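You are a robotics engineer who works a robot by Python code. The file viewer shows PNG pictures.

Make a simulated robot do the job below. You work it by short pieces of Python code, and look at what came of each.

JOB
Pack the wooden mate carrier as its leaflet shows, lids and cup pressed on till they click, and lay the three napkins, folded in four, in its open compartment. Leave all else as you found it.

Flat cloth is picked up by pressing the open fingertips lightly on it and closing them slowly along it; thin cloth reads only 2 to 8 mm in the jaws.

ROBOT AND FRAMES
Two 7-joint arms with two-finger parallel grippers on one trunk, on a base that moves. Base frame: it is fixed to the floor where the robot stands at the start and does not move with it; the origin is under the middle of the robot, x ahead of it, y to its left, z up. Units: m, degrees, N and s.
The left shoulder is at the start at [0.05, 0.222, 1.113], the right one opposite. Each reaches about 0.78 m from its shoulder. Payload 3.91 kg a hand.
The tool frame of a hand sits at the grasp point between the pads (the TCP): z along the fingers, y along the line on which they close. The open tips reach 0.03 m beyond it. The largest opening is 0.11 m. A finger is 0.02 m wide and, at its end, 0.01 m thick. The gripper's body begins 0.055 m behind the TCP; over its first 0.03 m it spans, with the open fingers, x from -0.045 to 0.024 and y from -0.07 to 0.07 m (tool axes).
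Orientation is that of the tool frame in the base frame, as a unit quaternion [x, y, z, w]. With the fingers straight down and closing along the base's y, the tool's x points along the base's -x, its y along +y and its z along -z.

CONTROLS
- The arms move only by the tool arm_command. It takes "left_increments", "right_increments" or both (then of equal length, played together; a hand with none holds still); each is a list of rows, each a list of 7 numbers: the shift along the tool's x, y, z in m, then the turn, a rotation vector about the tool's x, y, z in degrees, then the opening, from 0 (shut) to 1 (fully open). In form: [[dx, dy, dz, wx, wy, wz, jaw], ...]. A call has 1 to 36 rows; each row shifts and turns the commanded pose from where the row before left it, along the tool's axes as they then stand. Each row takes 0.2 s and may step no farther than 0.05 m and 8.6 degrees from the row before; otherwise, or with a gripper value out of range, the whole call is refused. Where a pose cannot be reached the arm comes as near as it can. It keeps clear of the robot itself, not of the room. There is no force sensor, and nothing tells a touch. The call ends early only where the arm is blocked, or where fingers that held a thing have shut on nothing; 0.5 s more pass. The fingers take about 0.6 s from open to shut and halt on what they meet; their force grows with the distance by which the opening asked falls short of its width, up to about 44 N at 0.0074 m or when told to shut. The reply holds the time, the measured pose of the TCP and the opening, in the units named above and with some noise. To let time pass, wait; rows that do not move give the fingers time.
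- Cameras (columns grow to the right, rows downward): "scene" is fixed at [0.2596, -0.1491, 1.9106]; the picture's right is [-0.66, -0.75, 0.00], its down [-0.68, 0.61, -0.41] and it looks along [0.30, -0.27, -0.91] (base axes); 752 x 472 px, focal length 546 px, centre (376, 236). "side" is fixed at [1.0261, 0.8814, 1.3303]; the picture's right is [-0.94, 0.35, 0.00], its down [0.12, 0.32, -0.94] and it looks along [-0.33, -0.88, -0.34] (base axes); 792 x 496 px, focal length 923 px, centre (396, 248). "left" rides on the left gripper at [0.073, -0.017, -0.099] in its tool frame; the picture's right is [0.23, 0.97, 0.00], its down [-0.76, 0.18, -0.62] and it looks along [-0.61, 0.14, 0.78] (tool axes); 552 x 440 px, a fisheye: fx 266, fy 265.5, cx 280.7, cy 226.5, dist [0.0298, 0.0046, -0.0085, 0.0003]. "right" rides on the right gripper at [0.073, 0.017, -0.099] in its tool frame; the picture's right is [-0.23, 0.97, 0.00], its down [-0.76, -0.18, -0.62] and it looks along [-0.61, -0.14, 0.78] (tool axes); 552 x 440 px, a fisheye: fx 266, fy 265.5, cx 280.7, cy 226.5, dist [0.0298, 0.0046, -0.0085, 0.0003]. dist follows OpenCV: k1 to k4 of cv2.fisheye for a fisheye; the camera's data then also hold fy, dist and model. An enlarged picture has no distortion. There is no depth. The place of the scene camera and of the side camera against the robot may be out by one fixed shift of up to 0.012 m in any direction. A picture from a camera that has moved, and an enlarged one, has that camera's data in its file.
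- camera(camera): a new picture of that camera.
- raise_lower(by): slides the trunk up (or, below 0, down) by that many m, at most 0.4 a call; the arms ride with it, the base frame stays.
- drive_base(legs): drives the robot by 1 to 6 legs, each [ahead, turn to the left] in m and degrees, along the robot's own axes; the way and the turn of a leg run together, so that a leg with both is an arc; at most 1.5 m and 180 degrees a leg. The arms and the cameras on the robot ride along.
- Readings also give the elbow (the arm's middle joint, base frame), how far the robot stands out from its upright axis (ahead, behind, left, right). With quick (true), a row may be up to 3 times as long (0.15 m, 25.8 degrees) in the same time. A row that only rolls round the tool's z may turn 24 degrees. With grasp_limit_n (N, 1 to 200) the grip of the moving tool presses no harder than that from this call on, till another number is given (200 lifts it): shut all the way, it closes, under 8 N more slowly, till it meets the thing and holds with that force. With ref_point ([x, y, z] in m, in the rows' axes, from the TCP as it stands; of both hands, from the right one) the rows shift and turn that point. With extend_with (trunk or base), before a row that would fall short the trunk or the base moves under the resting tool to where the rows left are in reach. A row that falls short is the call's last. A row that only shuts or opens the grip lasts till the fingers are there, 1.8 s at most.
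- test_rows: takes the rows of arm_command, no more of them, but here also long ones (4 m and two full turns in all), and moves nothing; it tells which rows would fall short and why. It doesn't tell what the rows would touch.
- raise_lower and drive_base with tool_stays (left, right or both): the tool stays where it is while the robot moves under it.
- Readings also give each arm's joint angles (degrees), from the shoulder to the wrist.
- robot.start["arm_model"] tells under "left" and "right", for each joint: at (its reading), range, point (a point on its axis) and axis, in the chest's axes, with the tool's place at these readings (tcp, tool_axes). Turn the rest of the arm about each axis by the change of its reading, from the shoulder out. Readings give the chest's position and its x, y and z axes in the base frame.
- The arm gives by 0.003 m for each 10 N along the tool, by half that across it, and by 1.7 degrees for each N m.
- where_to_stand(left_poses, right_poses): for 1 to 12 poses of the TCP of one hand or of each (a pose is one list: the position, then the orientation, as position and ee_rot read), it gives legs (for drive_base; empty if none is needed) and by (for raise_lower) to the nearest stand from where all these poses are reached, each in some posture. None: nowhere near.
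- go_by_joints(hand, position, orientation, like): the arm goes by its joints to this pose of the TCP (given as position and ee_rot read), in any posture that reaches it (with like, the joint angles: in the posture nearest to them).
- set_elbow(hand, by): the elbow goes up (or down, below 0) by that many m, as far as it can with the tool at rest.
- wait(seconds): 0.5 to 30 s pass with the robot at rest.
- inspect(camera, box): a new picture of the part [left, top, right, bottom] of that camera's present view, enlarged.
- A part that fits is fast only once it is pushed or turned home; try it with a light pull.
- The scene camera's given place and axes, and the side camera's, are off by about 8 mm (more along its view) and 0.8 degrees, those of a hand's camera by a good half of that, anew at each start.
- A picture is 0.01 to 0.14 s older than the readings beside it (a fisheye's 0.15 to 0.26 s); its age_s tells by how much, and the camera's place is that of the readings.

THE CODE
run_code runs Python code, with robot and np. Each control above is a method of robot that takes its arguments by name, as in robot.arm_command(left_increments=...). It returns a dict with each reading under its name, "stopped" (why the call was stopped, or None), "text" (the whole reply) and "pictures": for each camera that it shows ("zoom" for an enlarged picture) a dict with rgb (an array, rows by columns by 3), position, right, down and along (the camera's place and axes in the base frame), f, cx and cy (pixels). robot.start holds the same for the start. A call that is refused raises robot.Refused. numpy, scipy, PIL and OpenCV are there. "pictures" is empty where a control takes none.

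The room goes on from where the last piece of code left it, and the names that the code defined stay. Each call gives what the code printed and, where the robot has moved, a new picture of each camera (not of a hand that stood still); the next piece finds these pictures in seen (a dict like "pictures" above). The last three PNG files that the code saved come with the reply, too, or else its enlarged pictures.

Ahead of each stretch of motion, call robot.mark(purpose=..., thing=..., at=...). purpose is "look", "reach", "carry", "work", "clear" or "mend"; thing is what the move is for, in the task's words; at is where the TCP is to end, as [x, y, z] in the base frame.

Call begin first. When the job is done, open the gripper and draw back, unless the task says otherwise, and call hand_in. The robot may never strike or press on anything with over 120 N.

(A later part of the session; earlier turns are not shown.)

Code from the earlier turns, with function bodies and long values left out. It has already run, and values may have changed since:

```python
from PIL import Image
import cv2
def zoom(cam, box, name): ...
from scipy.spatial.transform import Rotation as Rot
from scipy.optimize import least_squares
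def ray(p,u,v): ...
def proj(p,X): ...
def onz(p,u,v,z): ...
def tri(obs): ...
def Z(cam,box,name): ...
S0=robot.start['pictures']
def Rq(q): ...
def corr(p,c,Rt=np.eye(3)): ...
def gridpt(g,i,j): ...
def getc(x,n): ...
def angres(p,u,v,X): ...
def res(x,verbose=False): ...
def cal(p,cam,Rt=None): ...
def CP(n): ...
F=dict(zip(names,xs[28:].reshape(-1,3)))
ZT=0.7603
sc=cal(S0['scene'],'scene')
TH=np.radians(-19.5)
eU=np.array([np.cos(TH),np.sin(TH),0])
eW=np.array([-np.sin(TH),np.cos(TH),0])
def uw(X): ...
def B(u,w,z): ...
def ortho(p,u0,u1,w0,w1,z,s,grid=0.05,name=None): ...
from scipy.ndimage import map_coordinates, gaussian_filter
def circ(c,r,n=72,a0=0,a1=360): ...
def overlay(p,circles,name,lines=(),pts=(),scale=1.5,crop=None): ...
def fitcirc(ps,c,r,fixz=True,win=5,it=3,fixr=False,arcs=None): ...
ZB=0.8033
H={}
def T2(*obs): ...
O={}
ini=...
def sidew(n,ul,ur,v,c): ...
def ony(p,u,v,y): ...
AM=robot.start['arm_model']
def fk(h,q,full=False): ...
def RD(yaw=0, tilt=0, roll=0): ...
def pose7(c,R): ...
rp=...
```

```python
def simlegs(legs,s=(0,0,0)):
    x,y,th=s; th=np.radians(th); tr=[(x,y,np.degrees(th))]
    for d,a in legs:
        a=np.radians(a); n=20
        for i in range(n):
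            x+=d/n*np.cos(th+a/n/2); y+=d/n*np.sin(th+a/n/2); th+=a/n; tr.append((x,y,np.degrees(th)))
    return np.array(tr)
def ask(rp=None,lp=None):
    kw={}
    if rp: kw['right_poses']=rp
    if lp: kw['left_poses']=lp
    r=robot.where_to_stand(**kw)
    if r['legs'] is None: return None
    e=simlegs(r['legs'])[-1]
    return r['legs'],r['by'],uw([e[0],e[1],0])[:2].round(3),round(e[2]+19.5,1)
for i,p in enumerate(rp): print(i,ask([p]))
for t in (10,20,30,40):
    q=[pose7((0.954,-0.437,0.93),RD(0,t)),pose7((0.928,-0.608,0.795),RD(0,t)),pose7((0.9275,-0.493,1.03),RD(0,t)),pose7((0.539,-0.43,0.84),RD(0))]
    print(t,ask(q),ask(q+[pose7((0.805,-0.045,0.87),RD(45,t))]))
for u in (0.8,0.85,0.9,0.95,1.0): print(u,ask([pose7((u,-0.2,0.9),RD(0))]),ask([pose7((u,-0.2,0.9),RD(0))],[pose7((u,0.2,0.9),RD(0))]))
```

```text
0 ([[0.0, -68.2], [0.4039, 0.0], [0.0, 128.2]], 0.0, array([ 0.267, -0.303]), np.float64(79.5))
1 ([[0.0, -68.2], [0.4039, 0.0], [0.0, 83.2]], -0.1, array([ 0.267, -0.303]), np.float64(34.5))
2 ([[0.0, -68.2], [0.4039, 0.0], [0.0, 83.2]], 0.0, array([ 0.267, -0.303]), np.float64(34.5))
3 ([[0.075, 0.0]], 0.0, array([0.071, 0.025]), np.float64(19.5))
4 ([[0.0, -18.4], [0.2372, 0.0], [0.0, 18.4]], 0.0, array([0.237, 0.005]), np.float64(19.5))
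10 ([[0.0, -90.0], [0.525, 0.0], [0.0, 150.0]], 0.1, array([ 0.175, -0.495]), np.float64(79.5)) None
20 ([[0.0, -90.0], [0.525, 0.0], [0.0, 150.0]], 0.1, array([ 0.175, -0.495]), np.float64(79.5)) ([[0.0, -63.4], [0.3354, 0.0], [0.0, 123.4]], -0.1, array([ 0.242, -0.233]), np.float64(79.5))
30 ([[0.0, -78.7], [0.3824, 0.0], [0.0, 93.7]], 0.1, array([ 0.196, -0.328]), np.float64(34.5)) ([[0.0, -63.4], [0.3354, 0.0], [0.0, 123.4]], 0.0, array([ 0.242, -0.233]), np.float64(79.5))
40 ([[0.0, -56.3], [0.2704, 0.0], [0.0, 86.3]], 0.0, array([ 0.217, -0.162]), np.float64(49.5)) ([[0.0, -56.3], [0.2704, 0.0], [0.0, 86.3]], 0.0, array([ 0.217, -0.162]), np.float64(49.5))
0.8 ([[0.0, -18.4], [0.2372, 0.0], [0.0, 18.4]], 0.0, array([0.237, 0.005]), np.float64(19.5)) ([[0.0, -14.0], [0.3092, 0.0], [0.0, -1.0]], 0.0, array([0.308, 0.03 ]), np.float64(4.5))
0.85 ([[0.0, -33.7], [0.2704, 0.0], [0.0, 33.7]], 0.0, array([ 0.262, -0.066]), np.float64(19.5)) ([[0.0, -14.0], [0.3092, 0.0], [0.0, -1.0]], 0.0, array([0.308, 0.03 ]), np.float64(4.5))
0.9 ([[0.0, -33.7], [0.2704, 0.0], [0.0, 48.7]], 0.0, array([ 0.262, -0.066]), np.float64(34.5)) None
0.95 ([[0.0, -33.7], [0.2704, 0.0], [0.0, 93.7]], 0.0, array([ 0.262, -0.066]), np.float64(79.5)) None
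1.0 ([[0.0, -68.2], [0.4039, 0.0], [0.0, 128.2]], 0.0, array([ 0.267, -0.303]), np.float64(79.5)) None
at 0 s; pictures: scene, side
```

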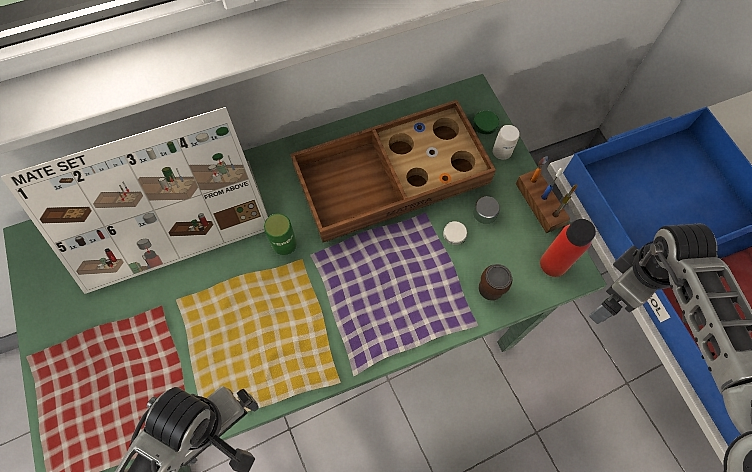

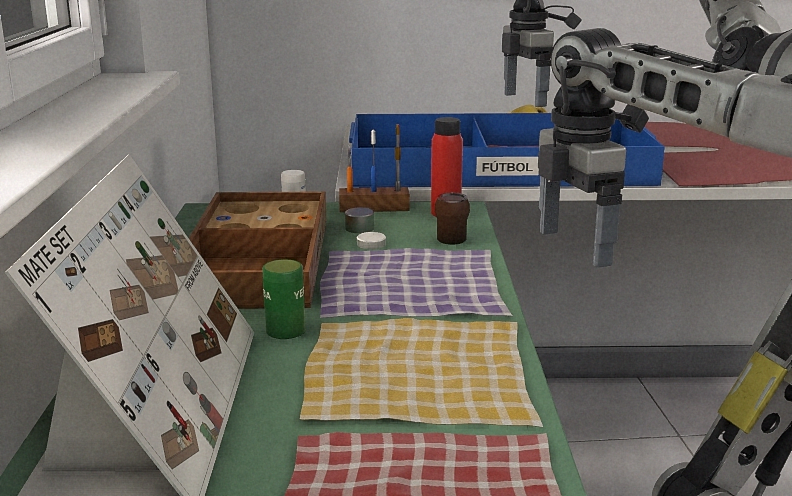

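```python
def rotm(a,t):
    K=np.array([[0,-a[2],a[1]],[a[2],0,-a[0]],[-a[1],a[0],0]]); return np.eye(3)+np.sin(t)*K+(1-np.cos(t))*K@K
AX={h:np.array(AM[h]['axis'])/np.linalg.norm(AM[h]['axis'],axis=1)[:,None] for h in AM}
PT={h:np.array(AM[h]['point']) for h in AM}; AT={h:np.array(AM[h]['at']) for h in AM}; RG={h:np.array(AM[h]['range']) for h in AM}
def fkj(h,q):
    R=np.eye(3); t=np.zeros(3); pts=np.zeros((7,3)); ax=np.zeros((7,3))
    for i in range(7):
        p=PT[h][i]; pts[i]=R@p+t; ax[i]=R@AX[h][i]
        Ri=rotm(AX[h][i],np.radians(q[i]-AT[h][i])); t=R@(p-Ri@p)+t; R=R@Ri
    P_=R@np.array(AM[h]['tcp'])+t; Rt=R@np.array(AM[h]['tool_axes']).T
    J=np.vstack([np.cross(ax,P_-pts).T,ax.T])
    return P_,Rt,pts,J
def ik(h,p,R,q0,it=60,null=0.3):
    q=np.array(q0,float); lo,hi=RG[h].T; mid=(lo+hi)/2; half=(hi-lo)/2
    for k in range(it):
        P_,Rt,pts,J=fkj(h,q)
        e=np.concatenate([p-P_,0.2*Rot.from_matrix(R@Rt.T).as_rotvec()]); Jw=J.copy(); Jw[3:]*=0.2
        Ji=Jw.T@np.linalg.inv(Jw@Jw.T+1e-4*np.eye(6))
        g=-((q-mid)/half)**7*(null if k<it-10 else 0)
        dq=Ji@e+(np.eye(7)-Ji@Jw)@g
        m=np.abs(dq).max(); dq*=min(1,0.25/max(m,1e-9))
        q=np.clip(q+np.degrees(dq),lo,hi)
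    P_,Rt,pts,J=fkj(h,q)
    err=np.linalg.norm(p-P_)+0.2*np.linalg.norm(Rot.from_matrix(R@Rt.T).as_rotvec())
    return q,err,pts
def chest(su,sw,phi,z): return B(su,sw,z),Rot.from_euler('z',phi-19.5,degrees=True).as_matrix()
def iks(h,stand,c,R,q0):
    cp,cR=chest(*stand); q,e,pts=ik(h,cR.T@(B(*c)-cp),cR.T@R,q0); return q,e,uw(pts@cR.T+cp),pts
keys=[('bomb',(0.634,-0.628,0.892),0),('bombhi',(0.634,-0.628,0.97),0),('hbo',(0.88,-0.436,0.95),0),('hbr',(0.954,-0.437,0.95),0),('spoon',(0.73,-0.625,0.855),-90),('hsp',(0.805,-0.436,0.86),-60),
('sugar',(0.841,-0.61,0.845),-40),('ye',(0.805,-0.045,0.865),0),('hye',(0.928,-0.378,0.88),0),('glid',(0.928,-0.608,0.793),-60),('wlid',(0.686,-0.41,0.793),0),
('gourd',(0.539,-0.429,0.845),50),('gourdhi',(0.56,-0.44,0.92),50),('hgo',(0.831,-0.493,0.85),50),('th',(0.539,-0.583,0.93),0),('thhi',(0.58,-0.583,1.0),0),('hth',(0.9275,-0.493,1.0),0),('cup',(0.708,-0.498,0.8),0)]
for stand in [(0.305,-0.22,0,1.11),(0.285,-0.22,20,1.11),(0.265,-0.22,35,1.11),(0.265,-0.22,35,1.24),(0.265,-0.30,35,1.11),(0.265,-0.30,35,1.24)]:
    print(stand); q=AT['right']
    for n,c,y in keys:
        q,e,ptw,pts=iks('right',stand,c,RD(y),[60,40,-60,70,-60,80,100]); print('  ',n,q.round(0),round(e,4),'elbow',ptw[3].round(2),'d',np.linalg.norm(pts[5]-pts[1]).round(3))
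```

```text
[ 0.54 -0.55  1.34] d 0.314
   bombhi [  7. 147. -58. 123. -32.  42. 165.] 0.048 elbow [ 0.45 -0.58  1.35] d 0.316
   hbo [ 81.  61. -72.  80. -96. 100. 172.] 0.1597 elbow [ 0.64 -0.59  1.09] d 0.474
   hbr [  84.   46.  -69.   50. -104.  100.  172.] 0.1047 elbow [ 0.68 -0.53  1.09] d 0.548
   spoon [ 45. 105. -68. 104. -85.  67. -70.] 0.0 elbow [ 0.47 -0.7   1.16] d 0.392
   hsp [  28.    3.   20.  112. -164.  115.  172.] 0.3965 elbow [ 0.56 -0.38  0.86] d 0.36
   sugar [ 52.  81. -60.  77. -94.  82. 172.] 0.2207 elbow [ 0.56 -0.67  1.08] d 0.483
   ye [  50.  -20.  -10.   65. -164.  111.  172.] 0.2773 elbow [ 0.58 -0.23  0.95] d 0.514
   hye [  59.   36.  -33.   62. -131.  107.  172.] 0.1217 elbow [ 0.67 -0.49  1.  ] d 0.523
   glid [  58.   53.  -47.   34. -114.   84.  172.] 0.2223 elbow [ 0.65 -0.57  1.02] d 0.572
   wlid [   5.   65.  -20.  125. -119.   93.  172.] 0.2378 elbow [ 0.53 -0.65  0.98] d 0.306
   gourd [  88.  104. -117.  144. -115.   79.  172.] 0.1613 elbow [ 0.46 -0.71  1.1 ] d 0.219
   gourdhi [ 41. 116. -48. 144. -86.  71. 172.] 0.1339 elbow [ 0.44 -0.69  1.21] d 0.219
   hgo [ 66.  75. -73.  92. -96.  83. 166.] 0.0 elbow [ 0.59 -0.65  1.08] d 0.436
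   th [  1. 147. -71. 144. -19.  19. 146.] 0.1171 elbow [ 0.47 -0.58  1.35] d 0.219
   thhi [ 28. 147. -57. 137. -44.  52. 172.] 0.1183 elbow [ 0.37 -0.61  1.33] d 0.251
   hth [ 98.  57. -86.  58. -92. 101. 172.] 0.1008 elbow [ 0.66 -0.57  1.14] d 0.532
   cup [  49.   91.  -75.  118. -102.   67.  172.] 0.2013 elbow [ 0.52 -0.69  1.11] d 0.335
(0.265, -0.22, 35, 1.11)
   bomb [ -7. 144. -86. 121.  11.  24. 119.] 0.0 elbow [ 0.57 -0.51  1.34] d 0.325
   bombhi [ -1. 147. -86. 121.  -0.  38. 129.] 0.1116 elbow [ 0.54 -0.52  1.35] d 0.323
   hbo [ 68.  85. -60.  87. -92.  98. 172.] 0.1553 elbow [ 0.64 -0.59  1.1 ] d 0.452
   hbr [  71.   69.  -54.   61. -105.  103.  172.] 0.1076 elbow [ 0.69 -0.53  1.08] d 0.526
   spoon [ 47. 123. -86. 103. -72.  54. -80.] 0.0 elbow [ 0.49 -0.65  1.21] d 0.394
   hsp [ 50.  97. -65. 107. -90.  74. -74.] 0.0 elbow [ 0.6  -0.62  1.13] d 0.382
   sugar [-56. 139. -54.  79.  39.  47. 166.] 0.0 elbow [ 0.7  -0.44  1.22] d 0.477
   ye [  43.  -10.    0.   85. -164.  115.  172.] 0.3007 elbow [ 0.58 -0.21  0.91] d 0.46
   hye [  60.   68.  -55.   72. -102.   93.  172.] 0.1517 elbow [ 0.68 -0.53  1.06] d 0.497
   glid [  52.   78.  -71.   41.  -82.   73. -124.] 0.0 elbow [ 0.65 -0.57  1.07] d 0.562
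   wlid [  73.  102. -106.  130. -109.   64.  172.] 0.2622 elbow [ 0.57 -0.64  1.12] d 0.285
   gourd [ 108.  147. -128.  144. -122.   96.  172.] 0.1207 elbow [ 0.35 -0.65  1.02] d 0.219
   gourdhi [ 63. 147. -78. 144. -85.  69. 172.] 0.1363 elbow [ 0.36 -0.64  1.22] d 0.219
   hgo [ 38.  99. -59.  96. -84.  69. 163.] 0.0 elbow [ 0.59 -0.62  1.14] d 0.421
   th [ -4. 147. -99. 142.  19.  22.  98.] 0.129 elbow [ 0.55 -0.51  1.35] d 0.229
   thhi [ 33. 147. -80. 137. -41.  55. 165.] 0.2334 elbow [ 0.43 -0.59  1.31] d 0.25
   hth [  78.   78.  -57.   65. -102.  108.  172.] 0.0953 elbow [ 0.66 -0.57  1.1 ] d 0.515
   cup [ 54. 112. -91. 121. -97.  53. 172.] 0.1872 elbow [ 0.53 -0.65  1.17] d 0.325
(0.265, -0.22, 35, 1.24)
   bomb [-10. 119. -81. 112.  17.   7. 113.] 0.0 elbow [ 0.61 -0.58  1.37] d 0.361
   bombhi [ -8. 134. -84. 119.  14.  16. 115.] 0.0 elbow [ 0.59 -0.54  1.43] d 0.334
   hbo [ 51.  82. -65.  84. -93.  76. 172.] 0.1535 elbow [ 0.64 -0.58  1.21] d 0.462
   hbr [  55.   67.  -56.   57. -102.   84.  172.] 0.104 elbow [ 0.68 -0.53  1.17] d 0.534
   spoon [ 23. 105. -87.  92. -65.  29. -83.] 0.0 elbow [ 0.58 -0.63  1.29] d 0.435
   hsp [ 38.  86. -73.  96. -98.  57. -73.] 0.0 elbow [ 0.63 -0.6   1.21] d 0.422
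   sugar [  4.  88. -48.  65. -70.  50. 172.] 0.1814 elbow [ 0.62 -0.61  1.22] d 0.514
   ye [  33.  -10.    2.   75. -164.   98.  172.] 0.2841 elbow [ 0.55 -0.23  1.  ] d 0.49
   hye [  41.   58.  -43.   62. -112.   81.  172.] 0.133 elbow [ 0.67 -0.5   1.12] d 0.524
   glid [  39.   58.  -56.   16.  -86.   63. -136.] 0.0206 elbow [ 0.67 -0.51  1.12] d 0.585
   wlid [ -18.   78.  -29.  111. -124.   52.  172.] 0.2712 elbow [ 0.59 -0.61  1.17] d 0.363
   gourd [  93.  101. -147.  143. -156.   61.  172.] 0.3137 elbow [ 0.56 -0.64  1.22] d 0.225
   gourdhi [ 114.  147. -142.  144. -133.   90.  172.] 0.0451 elbow [ 0.36 -0.64  1.13] d 0.219
   hgo [ 35.  86. -72.  84. -90.  53. 162.] 0.0 elbow [ 0.63 -0.6   1.21] d 0.461
   th [  11.  129. -103.  134.    3.   -6.  113.] 0.0 elbow [ 0.54 -0.59  1.41] d 0.264
   thhi [ -2. 145. -90. 135.  13.  10. 113.] 0.0 elbow [ 0.55 -0.52  1.47] d 0.261
   hth [ 58.  80. -61.  67. -94.  86. 172.] 0.0994 elbow [ 0.65 -0.57  1.21] d 0.511
   cup [  38.   93.  -97.  104. -107.   33.  172.] 0.2213 elbow [ 0.61 -0.62  1.23] d 0.393
(0.265, -0.3, 35, 1.11)
   bomb [-11. 147. -74. 134.  12.  16. 128.] 0.0358 elbow [ 0.58 -0.57  1.34] d 0.267
   bombhi [  8. 147. -73. 135. -20.  36. 159.] 0.1623 elbow [ 0.51 -0.62  1.35] d 0.261
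   hbo [ 75.  75. -66.  88. -94. 100. 172.] 0.1928 elbow [ 0.67 -0.63  1.09] d 0.448
   hbr [  74.   61.  -56.   62. -107.  104.  172.] 0.1399 elbow [ 0.71 -0.57  1.08] d 0.522
   spoon [ 45. 120. -79. 115. -81.  55. -61.] 0.0 elbow [ 0.51 -0.72  1.21] d 0.349
   hsp [ 62.  84. -71. 108. -96.  82. -61.] 0.0 elbow [ 0.64 -0.67  1.09] d 0.377
   sugar [-53. 147. -48.  90.  38.  40. 172.] 0.013 elbow [ 0.7  -0.48  1.24] d 0.443
   ye [  56.  -11.   -6.   57. -164.  108.  172.] 0.2757 elbow [ 0.61 -0.26  0.96] d 0.534
   hye [  56.   54.  -41.   70. -116.  102.  172.] 0.1696 elbow [ 0.7  -0.55  1.02] d 0.502
   glid [  56.   78.  -73.   57.  -86.   72. -107.] 0.0 elbow [ 0.66 -0.65  1.07] d 0.534
   wlid [  26.   85.  -54.  129. -112.   72.  172.] 0.3123 elbow [ 0.63 -0.68  1.08] d 0.286
   gourd [  77.  102. -110.  144. -116.   78.  172.] 0.2461 elbow [ 0.57 -0.72  1.11] d 0.219
   gourdhi [ 44. 120. -50. 144. -85.  71. 172.] 0.2098 elbow [ 0.51 -0.72  1.22] d 0.219
   hgo [ 54.  89. -67. 100. -93.  78. 172.] 0.0159 elbow [ 0.62 -0.68  1.1 ] d 0.406
   th [ -2. 147. -86. 144.   7.   9. 122.] 0.0838 elbow [ 0.54 -0.59  1.35] d 0.219
   thhi [ 32. 147. -66. 144. -38.  50. 172.] 0.206 elbow [ 0.44 -0.67  1.32] d 0.219
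   hth [ 84.  72. -65.  70. -99. 107. 172.] 0.1369 elbow [ 0.68 -0.62  1.11] d 0.503
   cup [  67.  101.  -97.  126. -104.   63.  172.] 0.2461 elbow [ 0.57 -0.72  1.12] d 0.303
(0.265, -0.3, 35, 1.24)
   bomb [ 143.  147. -125.  127. -140.  110.  172.] 0.1935 elbow [ 0.42 -0.68  1.04] d 0.299
   bombhi [-16. 139. -70. 131.  23.   6. 117.] 0.0 elbow [ 0.6  -0.59  1.44] d 0.278
   hbo [  46.   70.  -51.   85. -103.   85.  172.] 0.1868 elbow [ 0.67 -0.63  1.17] d 0.458
   hbr [  52.   55.  -41.   58. -116.   92.  172.] 0.1287 elbow [ 0.69 -0.56  1.14] d 0.531
   spoon [ 22. 103. -79. 103. -89.  33. -54.] 0.0 elbow [ 0.59 -0.7   1.29] d 0.394
   hsp [  47.   76.  -76.   97. -104.   64.  -62.] 0.0 elbow [ 0.65 -0.64  1.18] d 0.418
   sugar [ 28.  86. -66.  77. -84.  52. 172.] 0.2473 elbow [ 0.62 -0.68  1.21] d 0.483
   ye [  63.   -7.  -34.   19. -152.   80.  172.] 0.2119 elbow [ 0.63 -0.26  1.12] d 0.584
   hye [  37.   33.   -8.   59. -148.   97.  172.] 0.1151 elbow [ 0.66 -0.49  1.05] d 0.529
   glid [  44.   58.  -70.   27.  -82.   61. -122.] 0.0 elbow [ 0.68 -0.58  1.12] d 0.579
   wlid [  -9.   -7.   27.  115. -164.  101.  172.] 0.1497 elbow [ 0.39 -0.45  0.94] d 0.35
   gourd [ -44.   13.    6.  141. -164.   97.  172.] 0.0155 elbow [ 0.32 -0.62  1.02] d 0.232
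   gourdhi [  52.   94.  -99.  144. -130.   67.  172.] 0.233 elbow [ 0.6  -0.7   1.24] d 0.219
   hgo [  29.   77.  -57.   89. -102.   63.  172.] 0.0116 elbow [ 0.64 -0.66  1.17] d 0.447
   th [ 129.  147. -126.  144. -135.  113.  172.] 0.2557 elbow [ 0.39 -0.7   1.08] d 0.219
   thhi [  97.  147. -106.  144. -104.   88.  172.] 0.161 elbow [ 0.34 -0.74  1.21] d 0.219
   hth [ 59.  73. -58.  72. -99.  90. 172.] 0.138 elbow [ 0.67 -0.63  1.2 ] d 0.499
   cup [   1.   83.  -49.  108. -118.   48.  172.] 0.2637 elbow [ 0.61 -0.69  1.19] d 0.375
at 0 s; pictures: none, as the robot has not moved
```

```python
def probe(x,y,hd):
    cR=Rot.from_euler('z',hd,degrees=True).as_matrix(); c=np.array([x,y,0]); R=cR@np.diag([-1.,1,-1])
    out={}
    for h,s in (('left',1),('right',-1)):
        L=[]
        for a in (0,s*50):
            p=c+cR@np.array([0.05+0.565*np.cos(np.radians(a)),s*0.222+0.565*np.sin(np.radians(a)),0.92]); L.append([*map(float,p),*map(float,Rot.from_matrix(R).as_quat())])
        out[h]=L
    return ask(out['right'],out['left'])
for hd in (-15,0,15):
    for x,y in ((0.225,-0.15),(0.225,-0.225),(0.3,0),(0.225,-0.3),(0.3,-0.15),(0.3,-0.225)):
        print(hd+19.5,uw([x,y,0])[:2].round(3),probe(x,y,hd))
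# sill's front top edge, as a line along w
sd=cal(S0['side'],'side')
def uz_line(p,u,v):
    o,d=ray(p,u,v); o=uw(o); d=uw(d); return o[[0,2]],d[[0,2]]
o1,d1=uz_line(sc,200,105); o2,d2=uz_line(sd,90,102)
t=np.linalg.solve(np.array([d1,-d2]).T,o2-o1); print('sill',o1+t[0]*d1)
print(uw(sc['position']),uw(sd['position']))
Z('scene',[100,20,400,180],'s_sill'); Z('side',[0,40,240,200],'d_sill')
```

```text
4.5 [ 0.262 -0.066] None
4.5 [ 0.287 -0.137] None
4.5 [0.283 0.1  ] None
4.5 [ 0.312 -0.208] None
4.5 [ 0.333 -0.041] None
4.5 [ 0.358 -0.112] None
19.5 [ 0.262 -0.066] None
19.5 [ 0.287 -0.137] None
19.5 [0.283 0.1  ] None
19.5 [ 0.312 -0.208] None
19.5 [ 0.333 -0.041] None
19.5 [ 0.358 -0.112] None
34.5 [ 0.262 -0.066] None
34.5 [ 0.287 -0.137] None
34.5 [0.283 0.1  ] None
34.5 [ 0.312 -0.208] None
34.5 [ 0.333 -0.041] None
34.5 [ 0.358 -0.112] None
sill [0.8793 1.1927]
[ 0.2906 -0.0564  1.8893] [0.6653 1.1586 1.3229]
at 0 s; pictures: scene, side, s_sill.png, d_sill.png
```

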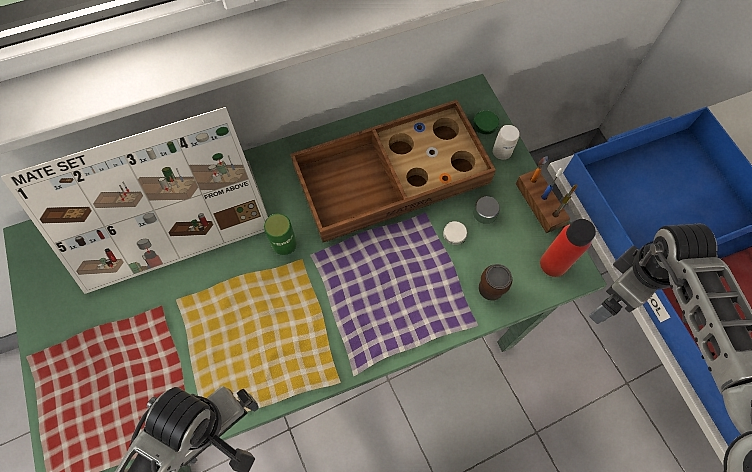

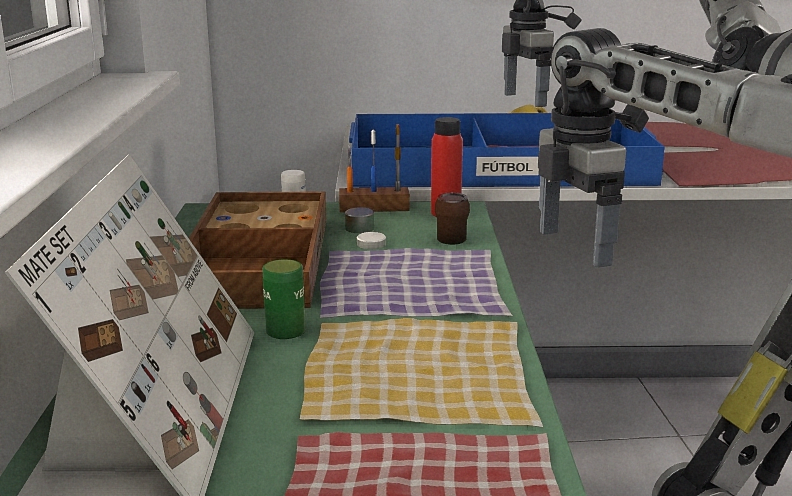

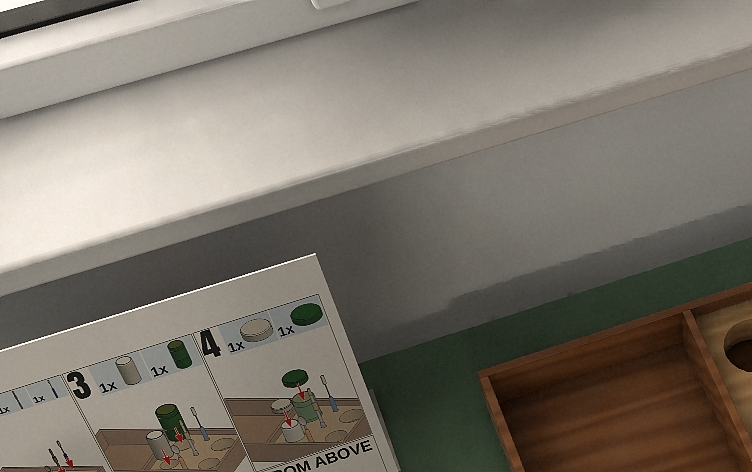

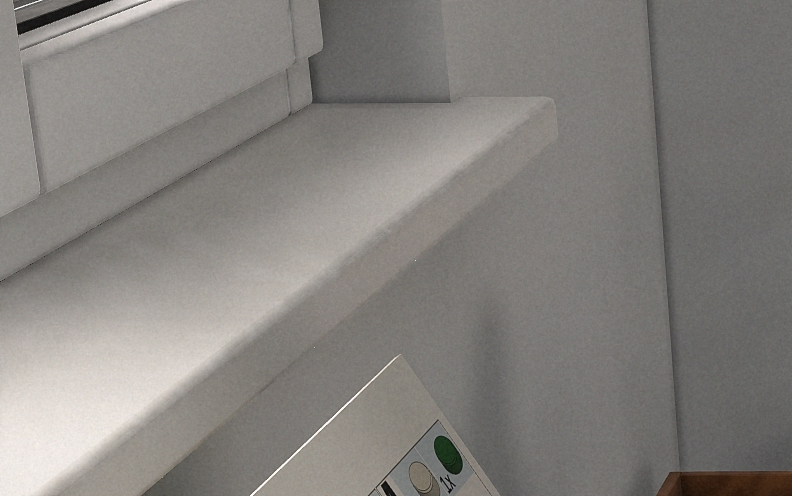

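```python
for a,b in (((300,178),(300,295)),((300,207),(300,357))):
    o1,d1=uz_line(CP('s_sill'),*a); o2,d2=uz_line(CP('d_sill'),*b)
    t=np.linalg.solve(np.array([d1,-d2]).T,o2-o1); print('sill',o1+t[0]*d1)
print('leaflet top right',T2(('s_sill',316,254),('d_sill',400,354)))
keys=[('bomb',(0.634,-0.628,0.892),90),('bombhi',(0.634,-0.628,0.97),90),('hbr',(0.954,-0.437,0.97),90),('spoon',(0.73,-0.625,0.855),90),('hsp',(0.805,-0.436,0.86),90),
('sugar',(0.841,-0.61,0.845),90),('ye',(0.805,-0.045,0.865),120),('hye',(0.928,-0.378,0.88),90),('glid',(0.928,-0.608,0.793),70),('wlid',(0.686,-0.41,0.793),90),
('gourd',(0.539,-0.429,0.845),90),('gourdhi',(0.58,-0.44,0.92),90),('hgo',(0.831,-0.493,0.85),60),('th',(0.539,-0.583,0.93),90),('thhi',(0.58,-0.583,1.0),90),('hth',(0.9275,-0.493,1.0),90),('cup',(0.708,-0.498,0.8),90)]
def table(stand,keys=keys):
    print(stand)
    for n,c,y in keys:
        q,e,ptw,pts=iks('right',stand,c,RD(*np.atleast_1d(y)),[50,70,-65,80,-95,80,90]); mg=np.minimum(q-RG['right'][:,0],RG['right'][:,1]-q)
        print('   %-8s'%n,q.round(0),'err %.3f'%e,'d %.3f'%np.linalg.norm(pts[5]-pts[1]),'margin %.0f (J%d)'%(mg.min(),mg.argmin()+1))
for stand in [(0.29,-0.22,20,1.11),(0.29,-0.17,20,1.24),(0.267,-0.22,33,1.11)]: table(stand)
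```

```text
sill [1.0739 1.024 ]
sill [1.0602 1.0082]
leaflet top right (array([ 0.9978, -0.0308,  1.025 ]), array([0.0001, 0.0001]))
(0.29, -0.22, 20, 1.11)
   bomb     [ 48. 127. -75. 124. -80.  60. 108.] err 0.000 d 0.310 margin 20 (J4)
   bombhi   [ 59. 130. -66. 123. -74.  79. 106.] err 0.000 d 0.313 margin 17 (J2)
   hbr      [100.  48. -99.  52. -84.  93. 114.] err 0.000 d 0.544 margin 22 (J6)
   spoon    [ 38. 107. -63. 105. -83.  64. 110.] err 0.000 d 0.388 margin 39 (J4)
   hsp      [ 68.  73. -75. 103. -97.  85. 139.] err 0.000 d 0.397 margin 30 (J6)
   sugar    [ 57.  82. -66.  79. -92.  80. 106.] err 0.000 d 0.478 margin 35 (J6)
   ye       [ 86.   4. -94.  54. -91.  84. 131.] err 0.000 d 0.540 margin 27 (J2)
   hye      [ 86.  48. -91.  64. -91.  85. 126.] err 0.000 d 0.518 margin 30 (J6)
   glid     [ 67.  58. -76.  39. -93.  77. 109.] err 0.000 d 0.566 margin 37 (J4)
   wlid     [  32.   77.  -55.  126. -112.   79.  157.] err 0.000 d 0.301 margin 15 (J7)
   gourd    [  68.  105. -101.  144. -119.   74.  169.] err 0.160 d 0.219 margin 0 (J4)
   gourdhi  [ 39. 113. -46. 144. -86.  72. 158.] err 0.102 d 0.219 margin 0 (J4)
   hgo      [ 61.  75. -67.  93. -98.  84. 157.] err 0.000 d 0.432 margin 15 (J7)
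   th       [ 76. 145. -83. 144. -84.  80. 111.] err 0.012 d 0.219 margin 0 (J4)
   thhi     [ 71. 137. -62. 137. -70.  90. 113.] err 0.000 d 0.252 margin 7 (J4)
   hth      [ 107.   58. -102.   60.  -83.   96.  112.] err 0.000 d 0.527 margin 19 (J6)
   cup      [  40.   92.  -66.  119. -102.   67.  140.] err 0.000 d 0.330 margin 25 (J4)
(0.29, -0.17, 20, 1.24)
   bomb     [ 22. 112. -81. 107. -79.  31. 101.] err 0.000 d 0.380 margin 35 (J2)
   bombhi   [ 36. 123. -81. 113. -76.  45.  97.] err 0.000 d 0.355 margin 24 (J2)
   hbr      [ 78.  51. -84.  48. -93.  82. 107.] err 0.000 d 0.552 margin 33 (J6)
   spoon    [ 26.  94. -71.  86. -81.  46.  99.] err 0.000 d 0.456 margin 53 (J2)
   hsp      [  45.   71.  -69.   90. -105.   68.  130.] err 0.000 d 0.442 margin 42 (J7)
   sugar    [ 43.  72. -68.  56. -88.  63.  91.] err 0.000 d 0.536 margin 52 (J6)
   ye       [  69.   10.  -90.   56. -105.   75.  128.] err 0.000 d 0.537 margin 33 (J2)
   hye      [ 66.  46. -80.  53. -99.  74. 116.] err 0.000 d 0.543 margin 41 (J6)
   glid     [ 56.  41. -62.   2. -95.  64.  86.] err 0.042 d 0.586 margin 0 (J4)
   wlid     [  10.   71.  -51.  108. -124.   62.  147.] err 0.000 d 0.378 margin 25 (J7)
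   gourd    [  30.   92.  -95.  137. -147.   51.  172.] err 0.019 d 0.250 margin 0 (J7)
   gourdhi  [  56.  105.  -99.  143. -122.   59.  156.] err 0.000 d 0.226 margin 1 (J4)
   hgo      [  41.   70.  -64.   78. -101.   67.  146.] err 0.000 d 0.482 margin 26 (J7)
   th       [  26.  127.  -93.  131. -101.   24.  120.] err 0.000 d 0.281 margin 13 (J4)
   thhi     [ 44. 134. -85. 130. -83.  48. 105.] err 0.000 d 0.282 margin 13 (J2)
   hth      [ 80.  62. -84.  57. -92.  85. 105.] err 0.000 d 0.533 margin 30 (J6)
   cup      [  24.   82.  -69.   99. -109.   48.  133.] err 0.000 d 0.410 margin 39 (J7)
(0.267, -0.22, 33, 1.11)
   bomb     [ 44. 141. -89. 121. -70.  48.  96.] err 0.000 d 0.323 margin 6 (J2)
   bombhi   [ 76. 144. -78. 120. -78.  87. 100.] err 0.000 d 0.326 margin 3 (J2)
   hbr      [100.  68. -95.  59. -89.  96. 114.] err 0.000 d 0.530 margin 19 (J6)
   spoon    [ 37. 122. -80. 104. -69.  50. 100.] err 0.000 d 0.393 margin 25 (J2)
   hsp      [ 46.  93. -60. 106. -91.  77. 137.] err 0.000 d 0.384 margin 35 (J7)
   sugar    [ 37. 101. -64.  79. -75.  66. 100.] err 0.000 d 0.477 margin 46 (J2)
   ye       [ 86.  25. -94.  69. -92.  83. 137.] err 0.000 d 0.505 margin 32 (J6)
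   hye      [ 79.  68. -82.  71. -93.  87. 126.] err 0.000 d 0.500 margin 28 (J6)
   glid     [ 53.  75. -67.  41. -86.  75. 107.] err 0.000 d 0.563 margin 39 (J4)
   wlid     [  45.   98.  -79.  129. -108.   61.  159.] err 0.000 d 0.287 margin 13 (J7)
   gourd    [  74.  134. -113.  144. -120.   69.  155.] err 0.182 d 0.219 margin 0 (J4)
   gourdhi  [ 65. 135. -76. 144. -86.  73. 146.] err 0.118 d 0.219 margin 0 (J4)
   hgo      [ 42.  96. -59.  96. -87.  72. 154.] err 0.000 d 0.423 margin 18 (J7)
   th       [ 31. 147. -93. 144. -58.  37.  81.] err 0.160 d 0.222 margin 0 (J2)
   thhi     [ 92. 147. -71. 134. -77. 106. 109.] err 0.022 d 0.265 margin 0 (J2)
   hth      [106.  77. -94.  65. -92. 102. 110.] err 0.000 d 0.517 margin 13 (J6)
   cup      [ 34. 110. -75. 121. -95.  48. 138.] err 0.000 d 0.325 margin 23 (J4)
at 0 s; pictures: none, as the robot has not moved
```

```python
from scipy.spatial.transform import Slerp
LAST=dict(robot.start)
CMD={}
def sync(r=None,hands=('left','right')):
    r=r or LAST
    for h in hands: CMD[h]=[np.array(r[h+'_position'],float),Rq(r[h+'_ee_rot']),CMD[h][2] if h in CMD else 1.0]
sync()
def dense(start,wps,blend):
    # wps: (pos base, R, jaw, speed m per row); corners are rounded
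    ps=[start[0]]+[w[0] for w in wps]; Rs=Rot.from_matrix([start[1]]+[w[1] for w in wps]); js=[start[2]]+[w[2] for w in wps]
    n=len(wps); M=200; s=np.linspace(0,n,n*M+1); ps=np.array(ps)
    Pp=np.stack([np.interp(s,np.arange(n+1),ps[:,k]) for k in range(3)],1)
    for i in range(1,n):
        b=blend[i-1] if np.ndim(blend) else blend
        l0=np.linalg.norm(ps[i]-ps[i-1]); l1=np.linalg.norm(ps[i+1]-ps[i])
        if b<=0 or l0<1e-4 or l1<1e-4: continue
        a0=min(0.5,b/l0); a1=min(0.5,b/l1); i0=int(round((i-a0)*M)); i1=int(round((i+a1)*M))
        A=Pp[i0].copy(); C=Pp[i1].copy(); t=np.concatenate([np.linspace(0,0.5,i*M-i0+1)[:-1],np.linspace(0.5,1,i1-i*M+1)])[:,None]
        Pp[i0:i1+1]=(1-t)**2*A+2*t*(1-t)*ps[i]+t**2*C
    RR=Slerp(np.arange(n+1),Rs)(s); J=np.interp(s,np.arange(n+1),js)
    V=np.array([wps[min(n-1,int(x))][3] for x in s[:-1]+1e-9])
    return Pp,RR,J,V
def plan(wpd,blend=0.03,wmax=8.0,acc=0.016):
    D={h:dense(CMD[h],w,blend) for h,w in wpd.items()}
    ds=None; vl=None
    for h,(Pp,RR,J,V) in D.items():
        d=np.linalg.norm(np.diff(Pp,axis=0),axis=1); a=np.degrees((RR[:-1].inv()*RR[1:]).magnitude())
        e=np.maximum(np.maximum(d,a/wmax*V),np.abs(np.diff(J))/0.35*V)
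        ds=e if ds is None else np.maximum(ds,e); vl=V if vl is None else np.minimum(vl,V)
    ds=np.maximum(ds,1e-7); v=np.concatenate([[0.004],np.minimum(vl[:-1],vl[1:]),[0.003]])
    for i in range(len(ds)): v[i+1]=min(v[i+1],np.sqrt(v[i]**2+2*acc*ds[i]))
    for i in range(len(ds)-1,-1,-1): v[i]=min(v[i],np.sqrt(v[i+1]**2+2*acc*ds[i]))
    t=np.concatenate([[0],np.cumsum(ds/np.minimum((v[1:]+v[:-1])/2,vl))]); N=max(1,int(np.ceil(t[-1]*1.02)))
    idx=np.interp(np.linspace(0,t[-1],N+1),t,np.arange(len(t)))[1:]
    out={}
    for h,(Pp,RR,J,V) in D.items():
        k=np.arange(len(Pp)); 
        out[h]=[(np.array([np.interp(i,k,Pp[:,c]) for c in range(3)]),Rm,float(np.interp(i,k,J))) for i,Rm in zip(idx,Slerp(k,RR)(np.clip(idx,0,k[-1])).as_matrix())]
    return out
def torows(h,seq,start=None):
    p,R,_=start or CMD[h]; rows=[]
    for p2,R2,j in seq:
        rows.append([*map(float,R.T@(p2-p)),*map(float,np.degrees(Rot.from_matrix(R.T@R2).as_rotvec())),float(np.clip(j,0,1))]); p,R=p2,R2
    return rows
def status(r,hands):
    for h in hands:
        p=np.array(r[h+'_position']); R=Rq(r[h+'_ee_rot'])
        print(h,'uwz',uw(p).round(4),'err mm',(uw(p-CMD[h][0])*1000).round(1),'rot err',np.degrees(uw(Rot.from_matrix(R@CMD[h][1].T).as_rotvec())).round(2),'grip',r[h+'_grip_width'],'q',np.round(r[h+'_joint angles']),'elbow',uw(r[h+'_elbow']).round(2))
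    print('t',r['time_s'],'chest',uw(r['chest position']).round(4),'stopped',r['stopped'])
def run(seqs,show=True,**kw):
    global LAST
    N=len(next(iter(seqs.values())))
    for a in range(0,N,36):
        args={h+'_increments':torows(h,s[a:a+36]) for h,s in seqs.items()}
        r=robot.arm_command(**args,**kw); LAST=r
        for h,s in seqs.items(): CMD[h]=list(s[a:a+36][-1])
        if r['stopped']:
            print('STOPPED',r['stopped']); print(r['text']); status(r,seqs); raise RuntimeError('stopped')
    if show: status(r,seqs)
    return r
def test(seqs):
    N=len(next(iter(seqs.values()))); k=int(np.ceil(N/36))
    sub={h:s[::-1][::k][::-1] for h,s in seqs.items()}
    r=robot.test_rows(**{h+'_increments':torows(h,s) for h,s in sub.items()}); print(N,'rows:',r['text']); return r
def W(c,R,g,v=0.045): return (B(*c),R,g/0.11,v)
def hold(h,g,n=1): return [(CMD[h][0],CMD[h][1],g/0.11)]*n
def mark(purpose,thing,c): robot.mark(purpose=purpose,thing=thing,at=[float(x) for x in B(*c)])
A_xy=np.array([0.20,-0.304,0])
pr=B(0.682,-0.626,1.03)-A_xy
s0=plan({'right':[(pr,RD(90),0.032/0.11,0.045)],'left':[(np.array([0.25,0.32,1.02]),RD(-20),1.0,0.045)]})
print(pr); test(s0)
```

```text
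[ 0.2339 -0.5137  1.03  ]
12 rows: every row is in reach
at 0 s; pictures: scene, side
```

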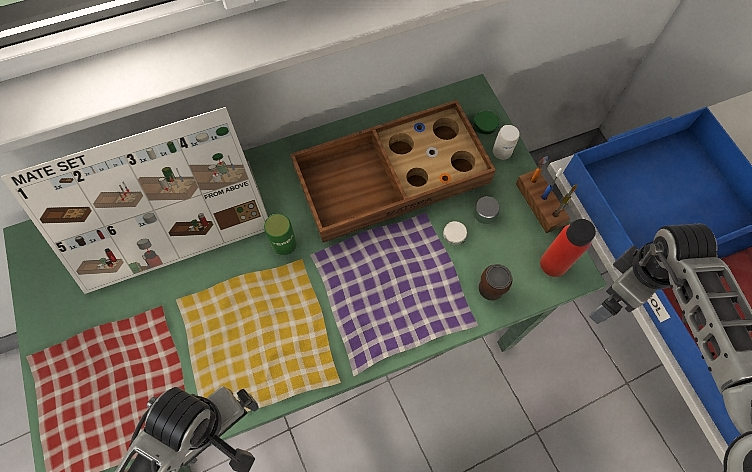

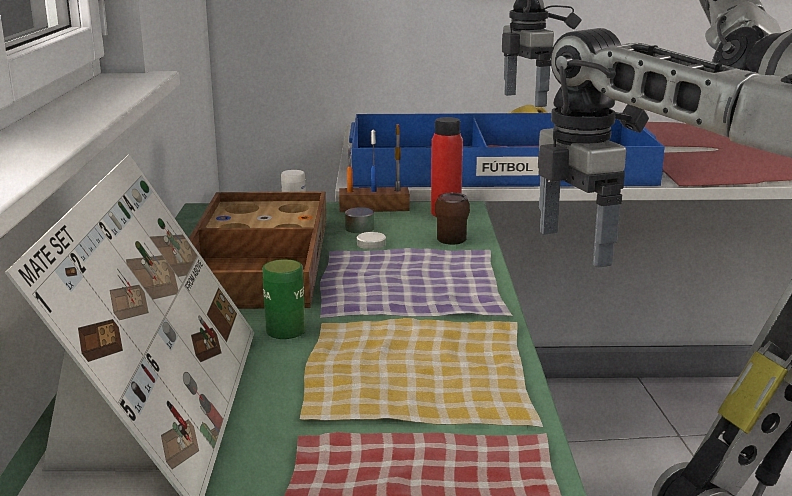

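```python
mark('reach','cleaning brush',(0.682,-0.626,1.03))
run(s0)
x1,y1=0.125,-0.304
ang=np.degrees(np.arctan2(y1,x1)); d=np.hypot(x1,y1)
r=robot.drive_base(legs=[[0,float(ang)],[float(d),0],[0,float(-ang)]]); LAST=r
print(r['text'])
```

```text
right uwz [ 0.3921 -0.4061  1.0296] err mm [ 0.1  0.1 -0.4] rot err [-0.09  0.07 -0.13] grip 0.0312 q [ 38. 129. -44. 112. -62.  80. 103.] elbow [ 0.11 -0.45  1.26]
left uwz [0.1284 0.3849 1.0203] err mm [-0.5 -0.2  0.3] rot err [ 0.34 -0.12 -0.12] grip 0.11 q [  93.   91.  -68.  139.  110. -107.   11.] elbow [-0.12  0.51  1.12]
t 3.1 chest [-0.0001 -0.      1.1132] stopped None
time_s: 11.6
left_position: [0.377, -0.0057, 1.0204]
left_ee_rot: [0.361, 0.933, 0.002, 0.001]
left_grip_width: 0.11
left_joint angles: [93.1, 91.2, -67.3, 139.1, 109.8, -106.7, 11.3]
left_elbow: [0.199, 0.203, 1.122]
right_position: [0.3223, -0.838, 1.0296]
right_ee_rot: [-0.557, 0.83, 0.0, -0.001]
right_grip_width: 0.0312
right_joint angles: [38.1, 128.6, -44.3, 111.9, -62.2, 80.3, 103.0]
right_elbow: [0.044, -0.774, 1.26]
trunk travel left (down, up): [-0.355, 0.127]
robot x, y, heading: [0.1136, -0.3137, -2.7]
stands out: [0.3, 0.29, 0.58, 0.6]
chest position: [0.1123, -0.3134, 1.1132]
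chest axes: [[0.9989, -0.0472, 0.0001], [0.0472, 0.9989, 0.0], [-0.0001, 0.0, 1.0]]
at 12 s; pictures: scene, right, left, side
```

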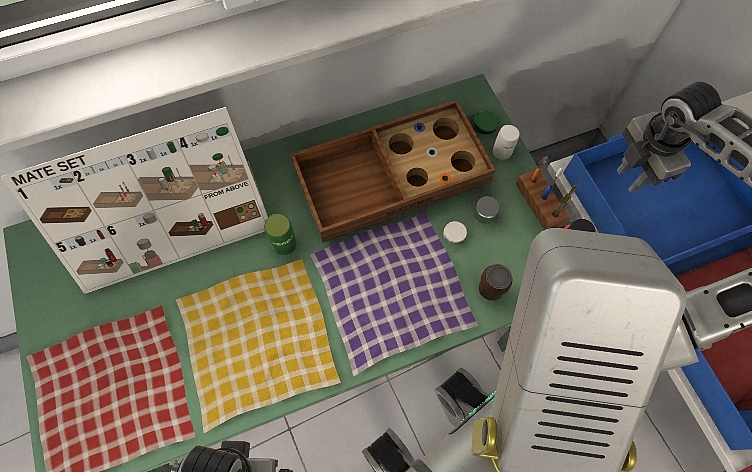

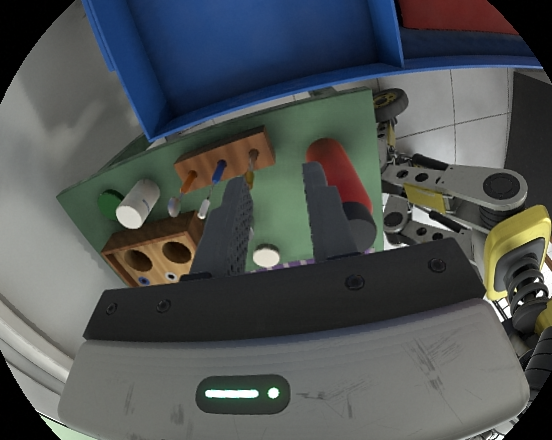

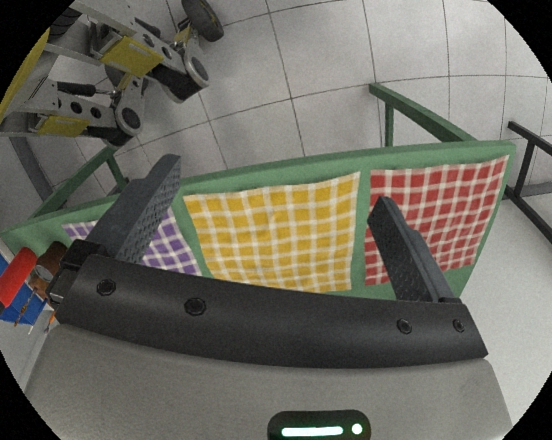

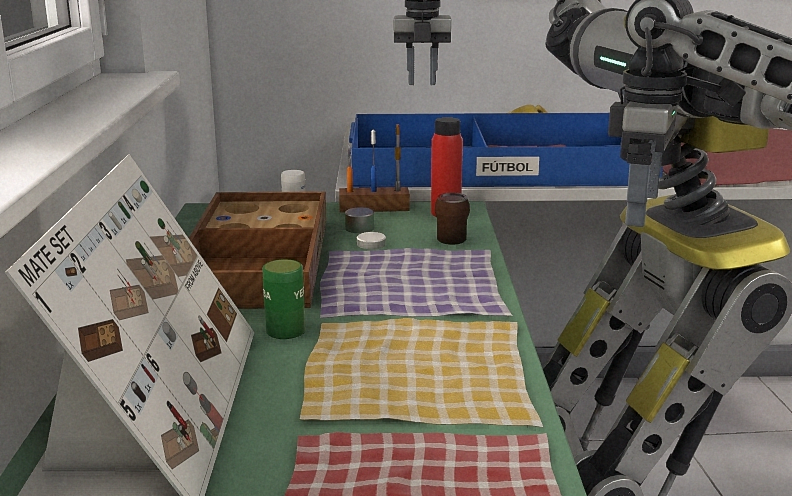

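```python
sync()
def onw(p,u,v,w):
    o,d=ray(p,u,v); o=uw(o); d=uw(d); return o+d*(w-o[1])/d[1]
cp=uw(LAST['chest position']); print(cp)
print('right thigh front',[onw(sd,u,v,-0.40).round(3) for u,v in ((545,375),(563,338),(590,288),(622,228),(620,212))])
print('left thigh front',[onw(sd,u,v,-0.13).round(3) for u,v in ((585,470),(627,405),(665,342),(700,275))])
for z in (1.3,1.35,1.4,1.45): print(z,[uw(onz(sc,u,v,z)).round(3)[:2] for u,v in ((540,232),(640,240),(683,295),(545,262))])
for k in ('cup','wlid'): pass
print(proj(sc,B(0.831,-0.493,0.803)),proj(sc,B(0.9275,-0.493,0.803)),proj(sc,B(0.73,-0.625,0.8)))
for z in (1.35,1.42):
  for du,dw in ((0.06,0.018),(0.085,0.026)):
    print(z,du,[proj(sc,onz(sc,u,v,z)+B(du,dw,0)).round(0) for u,v in ((527,255),(540,232),(640,240))])
table((0.295,-0.232,16.8,1.113))
```

```text
[ 0.2105 -0.2579  1.1132]
right thigh front [array([ 0.36 , -0.4  ,  0.497]), array([ 0.33 , -0.4  ,  0.574]), array([ 0.286, -0.4  ,  0.674]), array([ 0.237, -0.4  ,  0.79 ]), array([ 0.243, -0.4  ,  0.82 ])]
left thigh front [array([ 0.338, -0.13 ,  0.465]), array([ 0.279, -0.13 ,  0.585]), array([ 0.229, -0.13 ,  0.695]), array([ 0.187, -0.13 ,  0.806])]
1.3 [array([ 0.462, -0.336]), array([ 0.41 , -0.441]), array([ 0.334, -0.449]), array([ 0.426, -0.323])]
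1.35 [array([ 0.448, -0.312]), array([ 0.4  , -0.408]), array([ 0.33 , -0.416]), array([ 0.415, -0.301])]
1.4 [array([ 0.433, -0.289]), array([ 0.389, -0.376]), array([ 0.327, -0.382]), array([ 0.403, -0.278])]
1.45 [array([ 0.418, -0.265]), array([ 0.379, -0.343]), array([ 0.323, -0.349]), array([ 0.392, -0.255])]
[463.0851 161.1932] [445.6883 128.6841] [534.0835 179.012 ]
1.35 0.06 [array([487., 213.]), array([500., 192.]), array([597., 199.])]
1.35 0.085 [array([470., 197.]), array([484., 176.]), array([579., 183.])]
1.42 0.06 [array([481., 207.]), array([494., 186.]), array([590., 194.])]
1.42 0.085 [array([462., 189.]), array([476., 168.]), array([570., 175.])]
(0.295, -0.232, 16.8, 1.113)
   bomb     [ 45. 122. -70. 126. -82.  61. 113.] err 0.000 d 0.303 margin 18 (J4)
   bombhi   [ 52. 126. -60. 125. -73.  77. 110.] err 0.000 d 0.305 margin 19 (J4)
   hbr      [ 99.  41. -99.  49. -83.  92. 114.] err 0.000 d 0.549 margin 23 (J6)
   spoon    [ 40. 101. -60. 106. -88.  69. 114.] err 0.000 d 0.383 margin 38 (J4)
   hsp      [ 73.  67. -80. 101. -98.  85. 141.] err 0.000 d 0.403 margin 30 (J6)
   sugar    [ 63.  77. -71.  79. -94.  81. 108.] err 0.000 d 0.476 margin 34 (J6)
   ye       [ 85.  -5. -94.  45. -91.  84. 127.] err 0.000 d 0.557 margin 18 (J2)
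   hye      [ 86.  41. -91.  61. -91.  85. 127.] err 0.000 d 0.525 margin 30 (J6)
   glid     [ 69.  53. -78.  39. -94.  77. 111.] err 0.000 d 0.566 margin 37 (J4)
   wlid     [  32.   68.  -53.  124. -116.   86.  157.] err 0.000 d 0.308 margin 15 (J7)
   gourd    [  48.   93.  -80.  144. -119.   77.  172.] err 0.131 d 0.219 margin 0 (J4)
   gourdhi  [ 46.  97. -49. 144. -90.  85. 165.] err 0.087 d 0.219 margin 0 (J4)
   hgo      [ 64.  69. -70.  92. -99.  86. 159.] err 0.000 d 0.435 margin 13 (J7)
   th       [ 71. 139. -80. 144. -85.  77. 116.] err 0.034 d 0.219 margin 0 (J4)
   thhi     [ 64. 133. -57. 139. -69.  85. 117.] err 0.000 d 0.243 margin 5 (J4)
   hth      [ 106.   52. -103.   59.  -82.   95.  113.] err 0.000 d 0.530 margin 20 (J6)
   cup      [  41.   85.  -65.  119. -105.   72.  142.] err 0.000 d 0.332 margin 25 (J4)
at 12 s; pictures: none, as the robot has not moved
```

```python
def tipcorners(h,r=None):
    r=r or LAST; p=np.array(r[h+'_position']); R=Rq(r[h+'_ee_rot']); g=r[h+'_grip_width']/2
    return np.array([p+R@[sx*0.01,sy*(g+dy),0.03] for sy in (-1,1) for dy in (0,0.01) for sx in (-1,1)])
def Rt(h): return Rq(LAST[h+'_ee_rot'])
def look(cam,c,half,name=None,circles=(),lines=(),pts=(),scale=1.0,tips=None,gamma=0.75):
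    # enlarged picture round the table-frame point c, half = half width in m
    if cam in ('scene','side'): base=S0[cam]; Rr=None
    else: base=robot.camera(camera=cam)['pictures'][cam]; Rr=Rt(cam)
    pc=cal(base,cam,Rr); X=B(*c); q=proj(pc,X); hp=half/np.linalg.norm(X-pc['position'])*pc['f']
    Hh,Ww=base['rgb'].shape[:2]; hv=hp*(Hh/Ww if Rr is None else 1)
    box=[max(0,q[0]-hp),max(0,q[1]-hv),min(Ww,q[0]+hp),min(Hh,q[1]+hv)]
    raw=robot.inspect(camera=cam,box=[int(round(b)) for b in box])['pictures']['zoom']; p=cal(raw,cam,Rr); p['raw']=raw; p['Rt']=Rr
    pts=list(pts)
    if tips: pts+=list(uw(tipcorners(tips)))
    if name: overlay(p,circles,name,lines,pts,scale)
    return p
c=uw(LAST['right_position'])-[0,0,0.02]
V1=look('scene',c,0.08,'a.png',tips='right'); V2=look('side',c,0.09,'b.png',tips='right')
V3=look('right',(0.72,-0.62,0.83),0.17,'c.png',pts=[uw(F[k]) for k in ('st_spoon','st_brush','st_bomb','brush_top','bomb_top','st_c1','st_c2','car_NR','sugar_top')],scale=1.6)
print(LAST['right_position'])
```

```text
[0.3223, -0.838, 1.0296]
at 12 s; pictures: a.png, b.png, c.png
```

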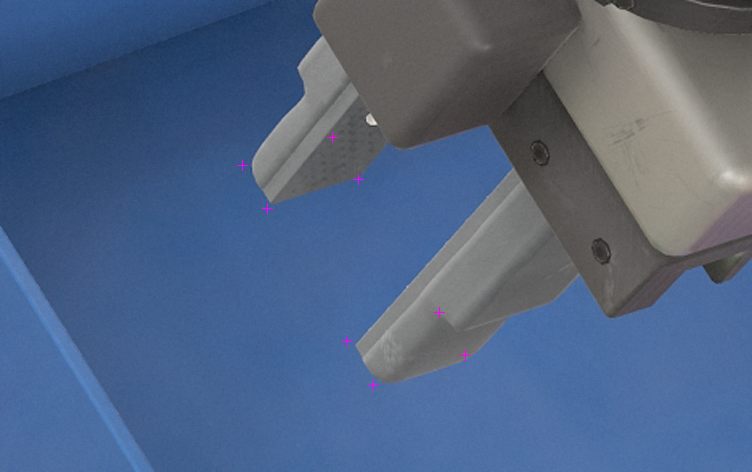

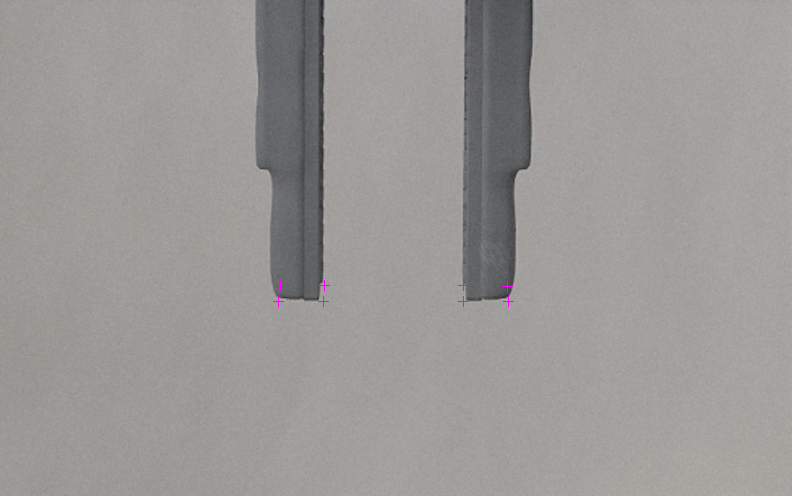

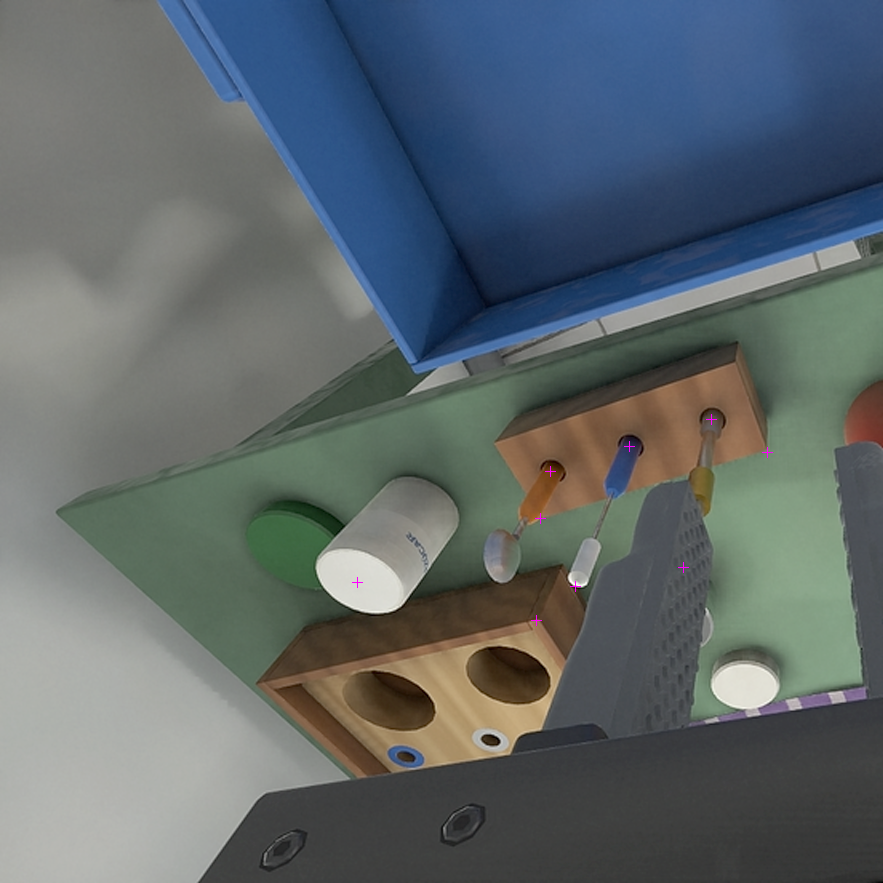

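```python
TIPOBS=[(V1['raw'],'scene',dict(LAST),[((-0.01,-1,0),(272,203)),((-0.01,1,0),(356,347))]),(V2['raw'],'side',dict(LAST),[((-0.01,-1,0),(320,300)),((-0.01,1,0),(465,300))])]
mark('reach','cleaning brush',(0.682,-0.626,1.03))
r=robot.drive_base(legs=[[0.088,3.0]]); LAST=r; sync()
print(r['text']); print(uw(r['chest position']),uw(r['right_position']))
```

```text
time_s: 13.0
left_position: [0.4472, 0.0061, 1.0204]
left_ee_rot: [0.336, 0.942, 0.002, 0.001]
left_grip_width: 0.11
left_joint angles: [93.1, 91.2, -67.3, 139.2, 109.8, -106.7, 11.3]
left_elbow: [0.258, 0.205, 1.122]
right_position: [0.4364, -0.8279, 1.0294]
right_ee_rot: [-0.579, 0.816, 0.0, -0.001]
right_grip_width: 0.0312
right_joint angles: [38.1, 128.6, -44.3, 111.9, -62.2, 80.3, 103.0]
right_elbow: [0.155, -0.779, 1.26]
trunk travel left (down, up): [-0.355, 0.127]
robot x, y, heading: [0.198, -0.314, 0.3]
stands out: [0.3, 0.29, 0.58, 0.6]
chest position: [0.1991, -0.3152, 1.1132]
chest axes: [[1.0, 0.0054, -0.0003], [-0.0054, 1.0, 0.0001], [0.0003, -0.0001, 1.0]]
[ 0.2929 -0.2307  1.1132] [ 0.6877 -0.6347  1.0294]
at 13 s; pictures: scene, right, left, side
```

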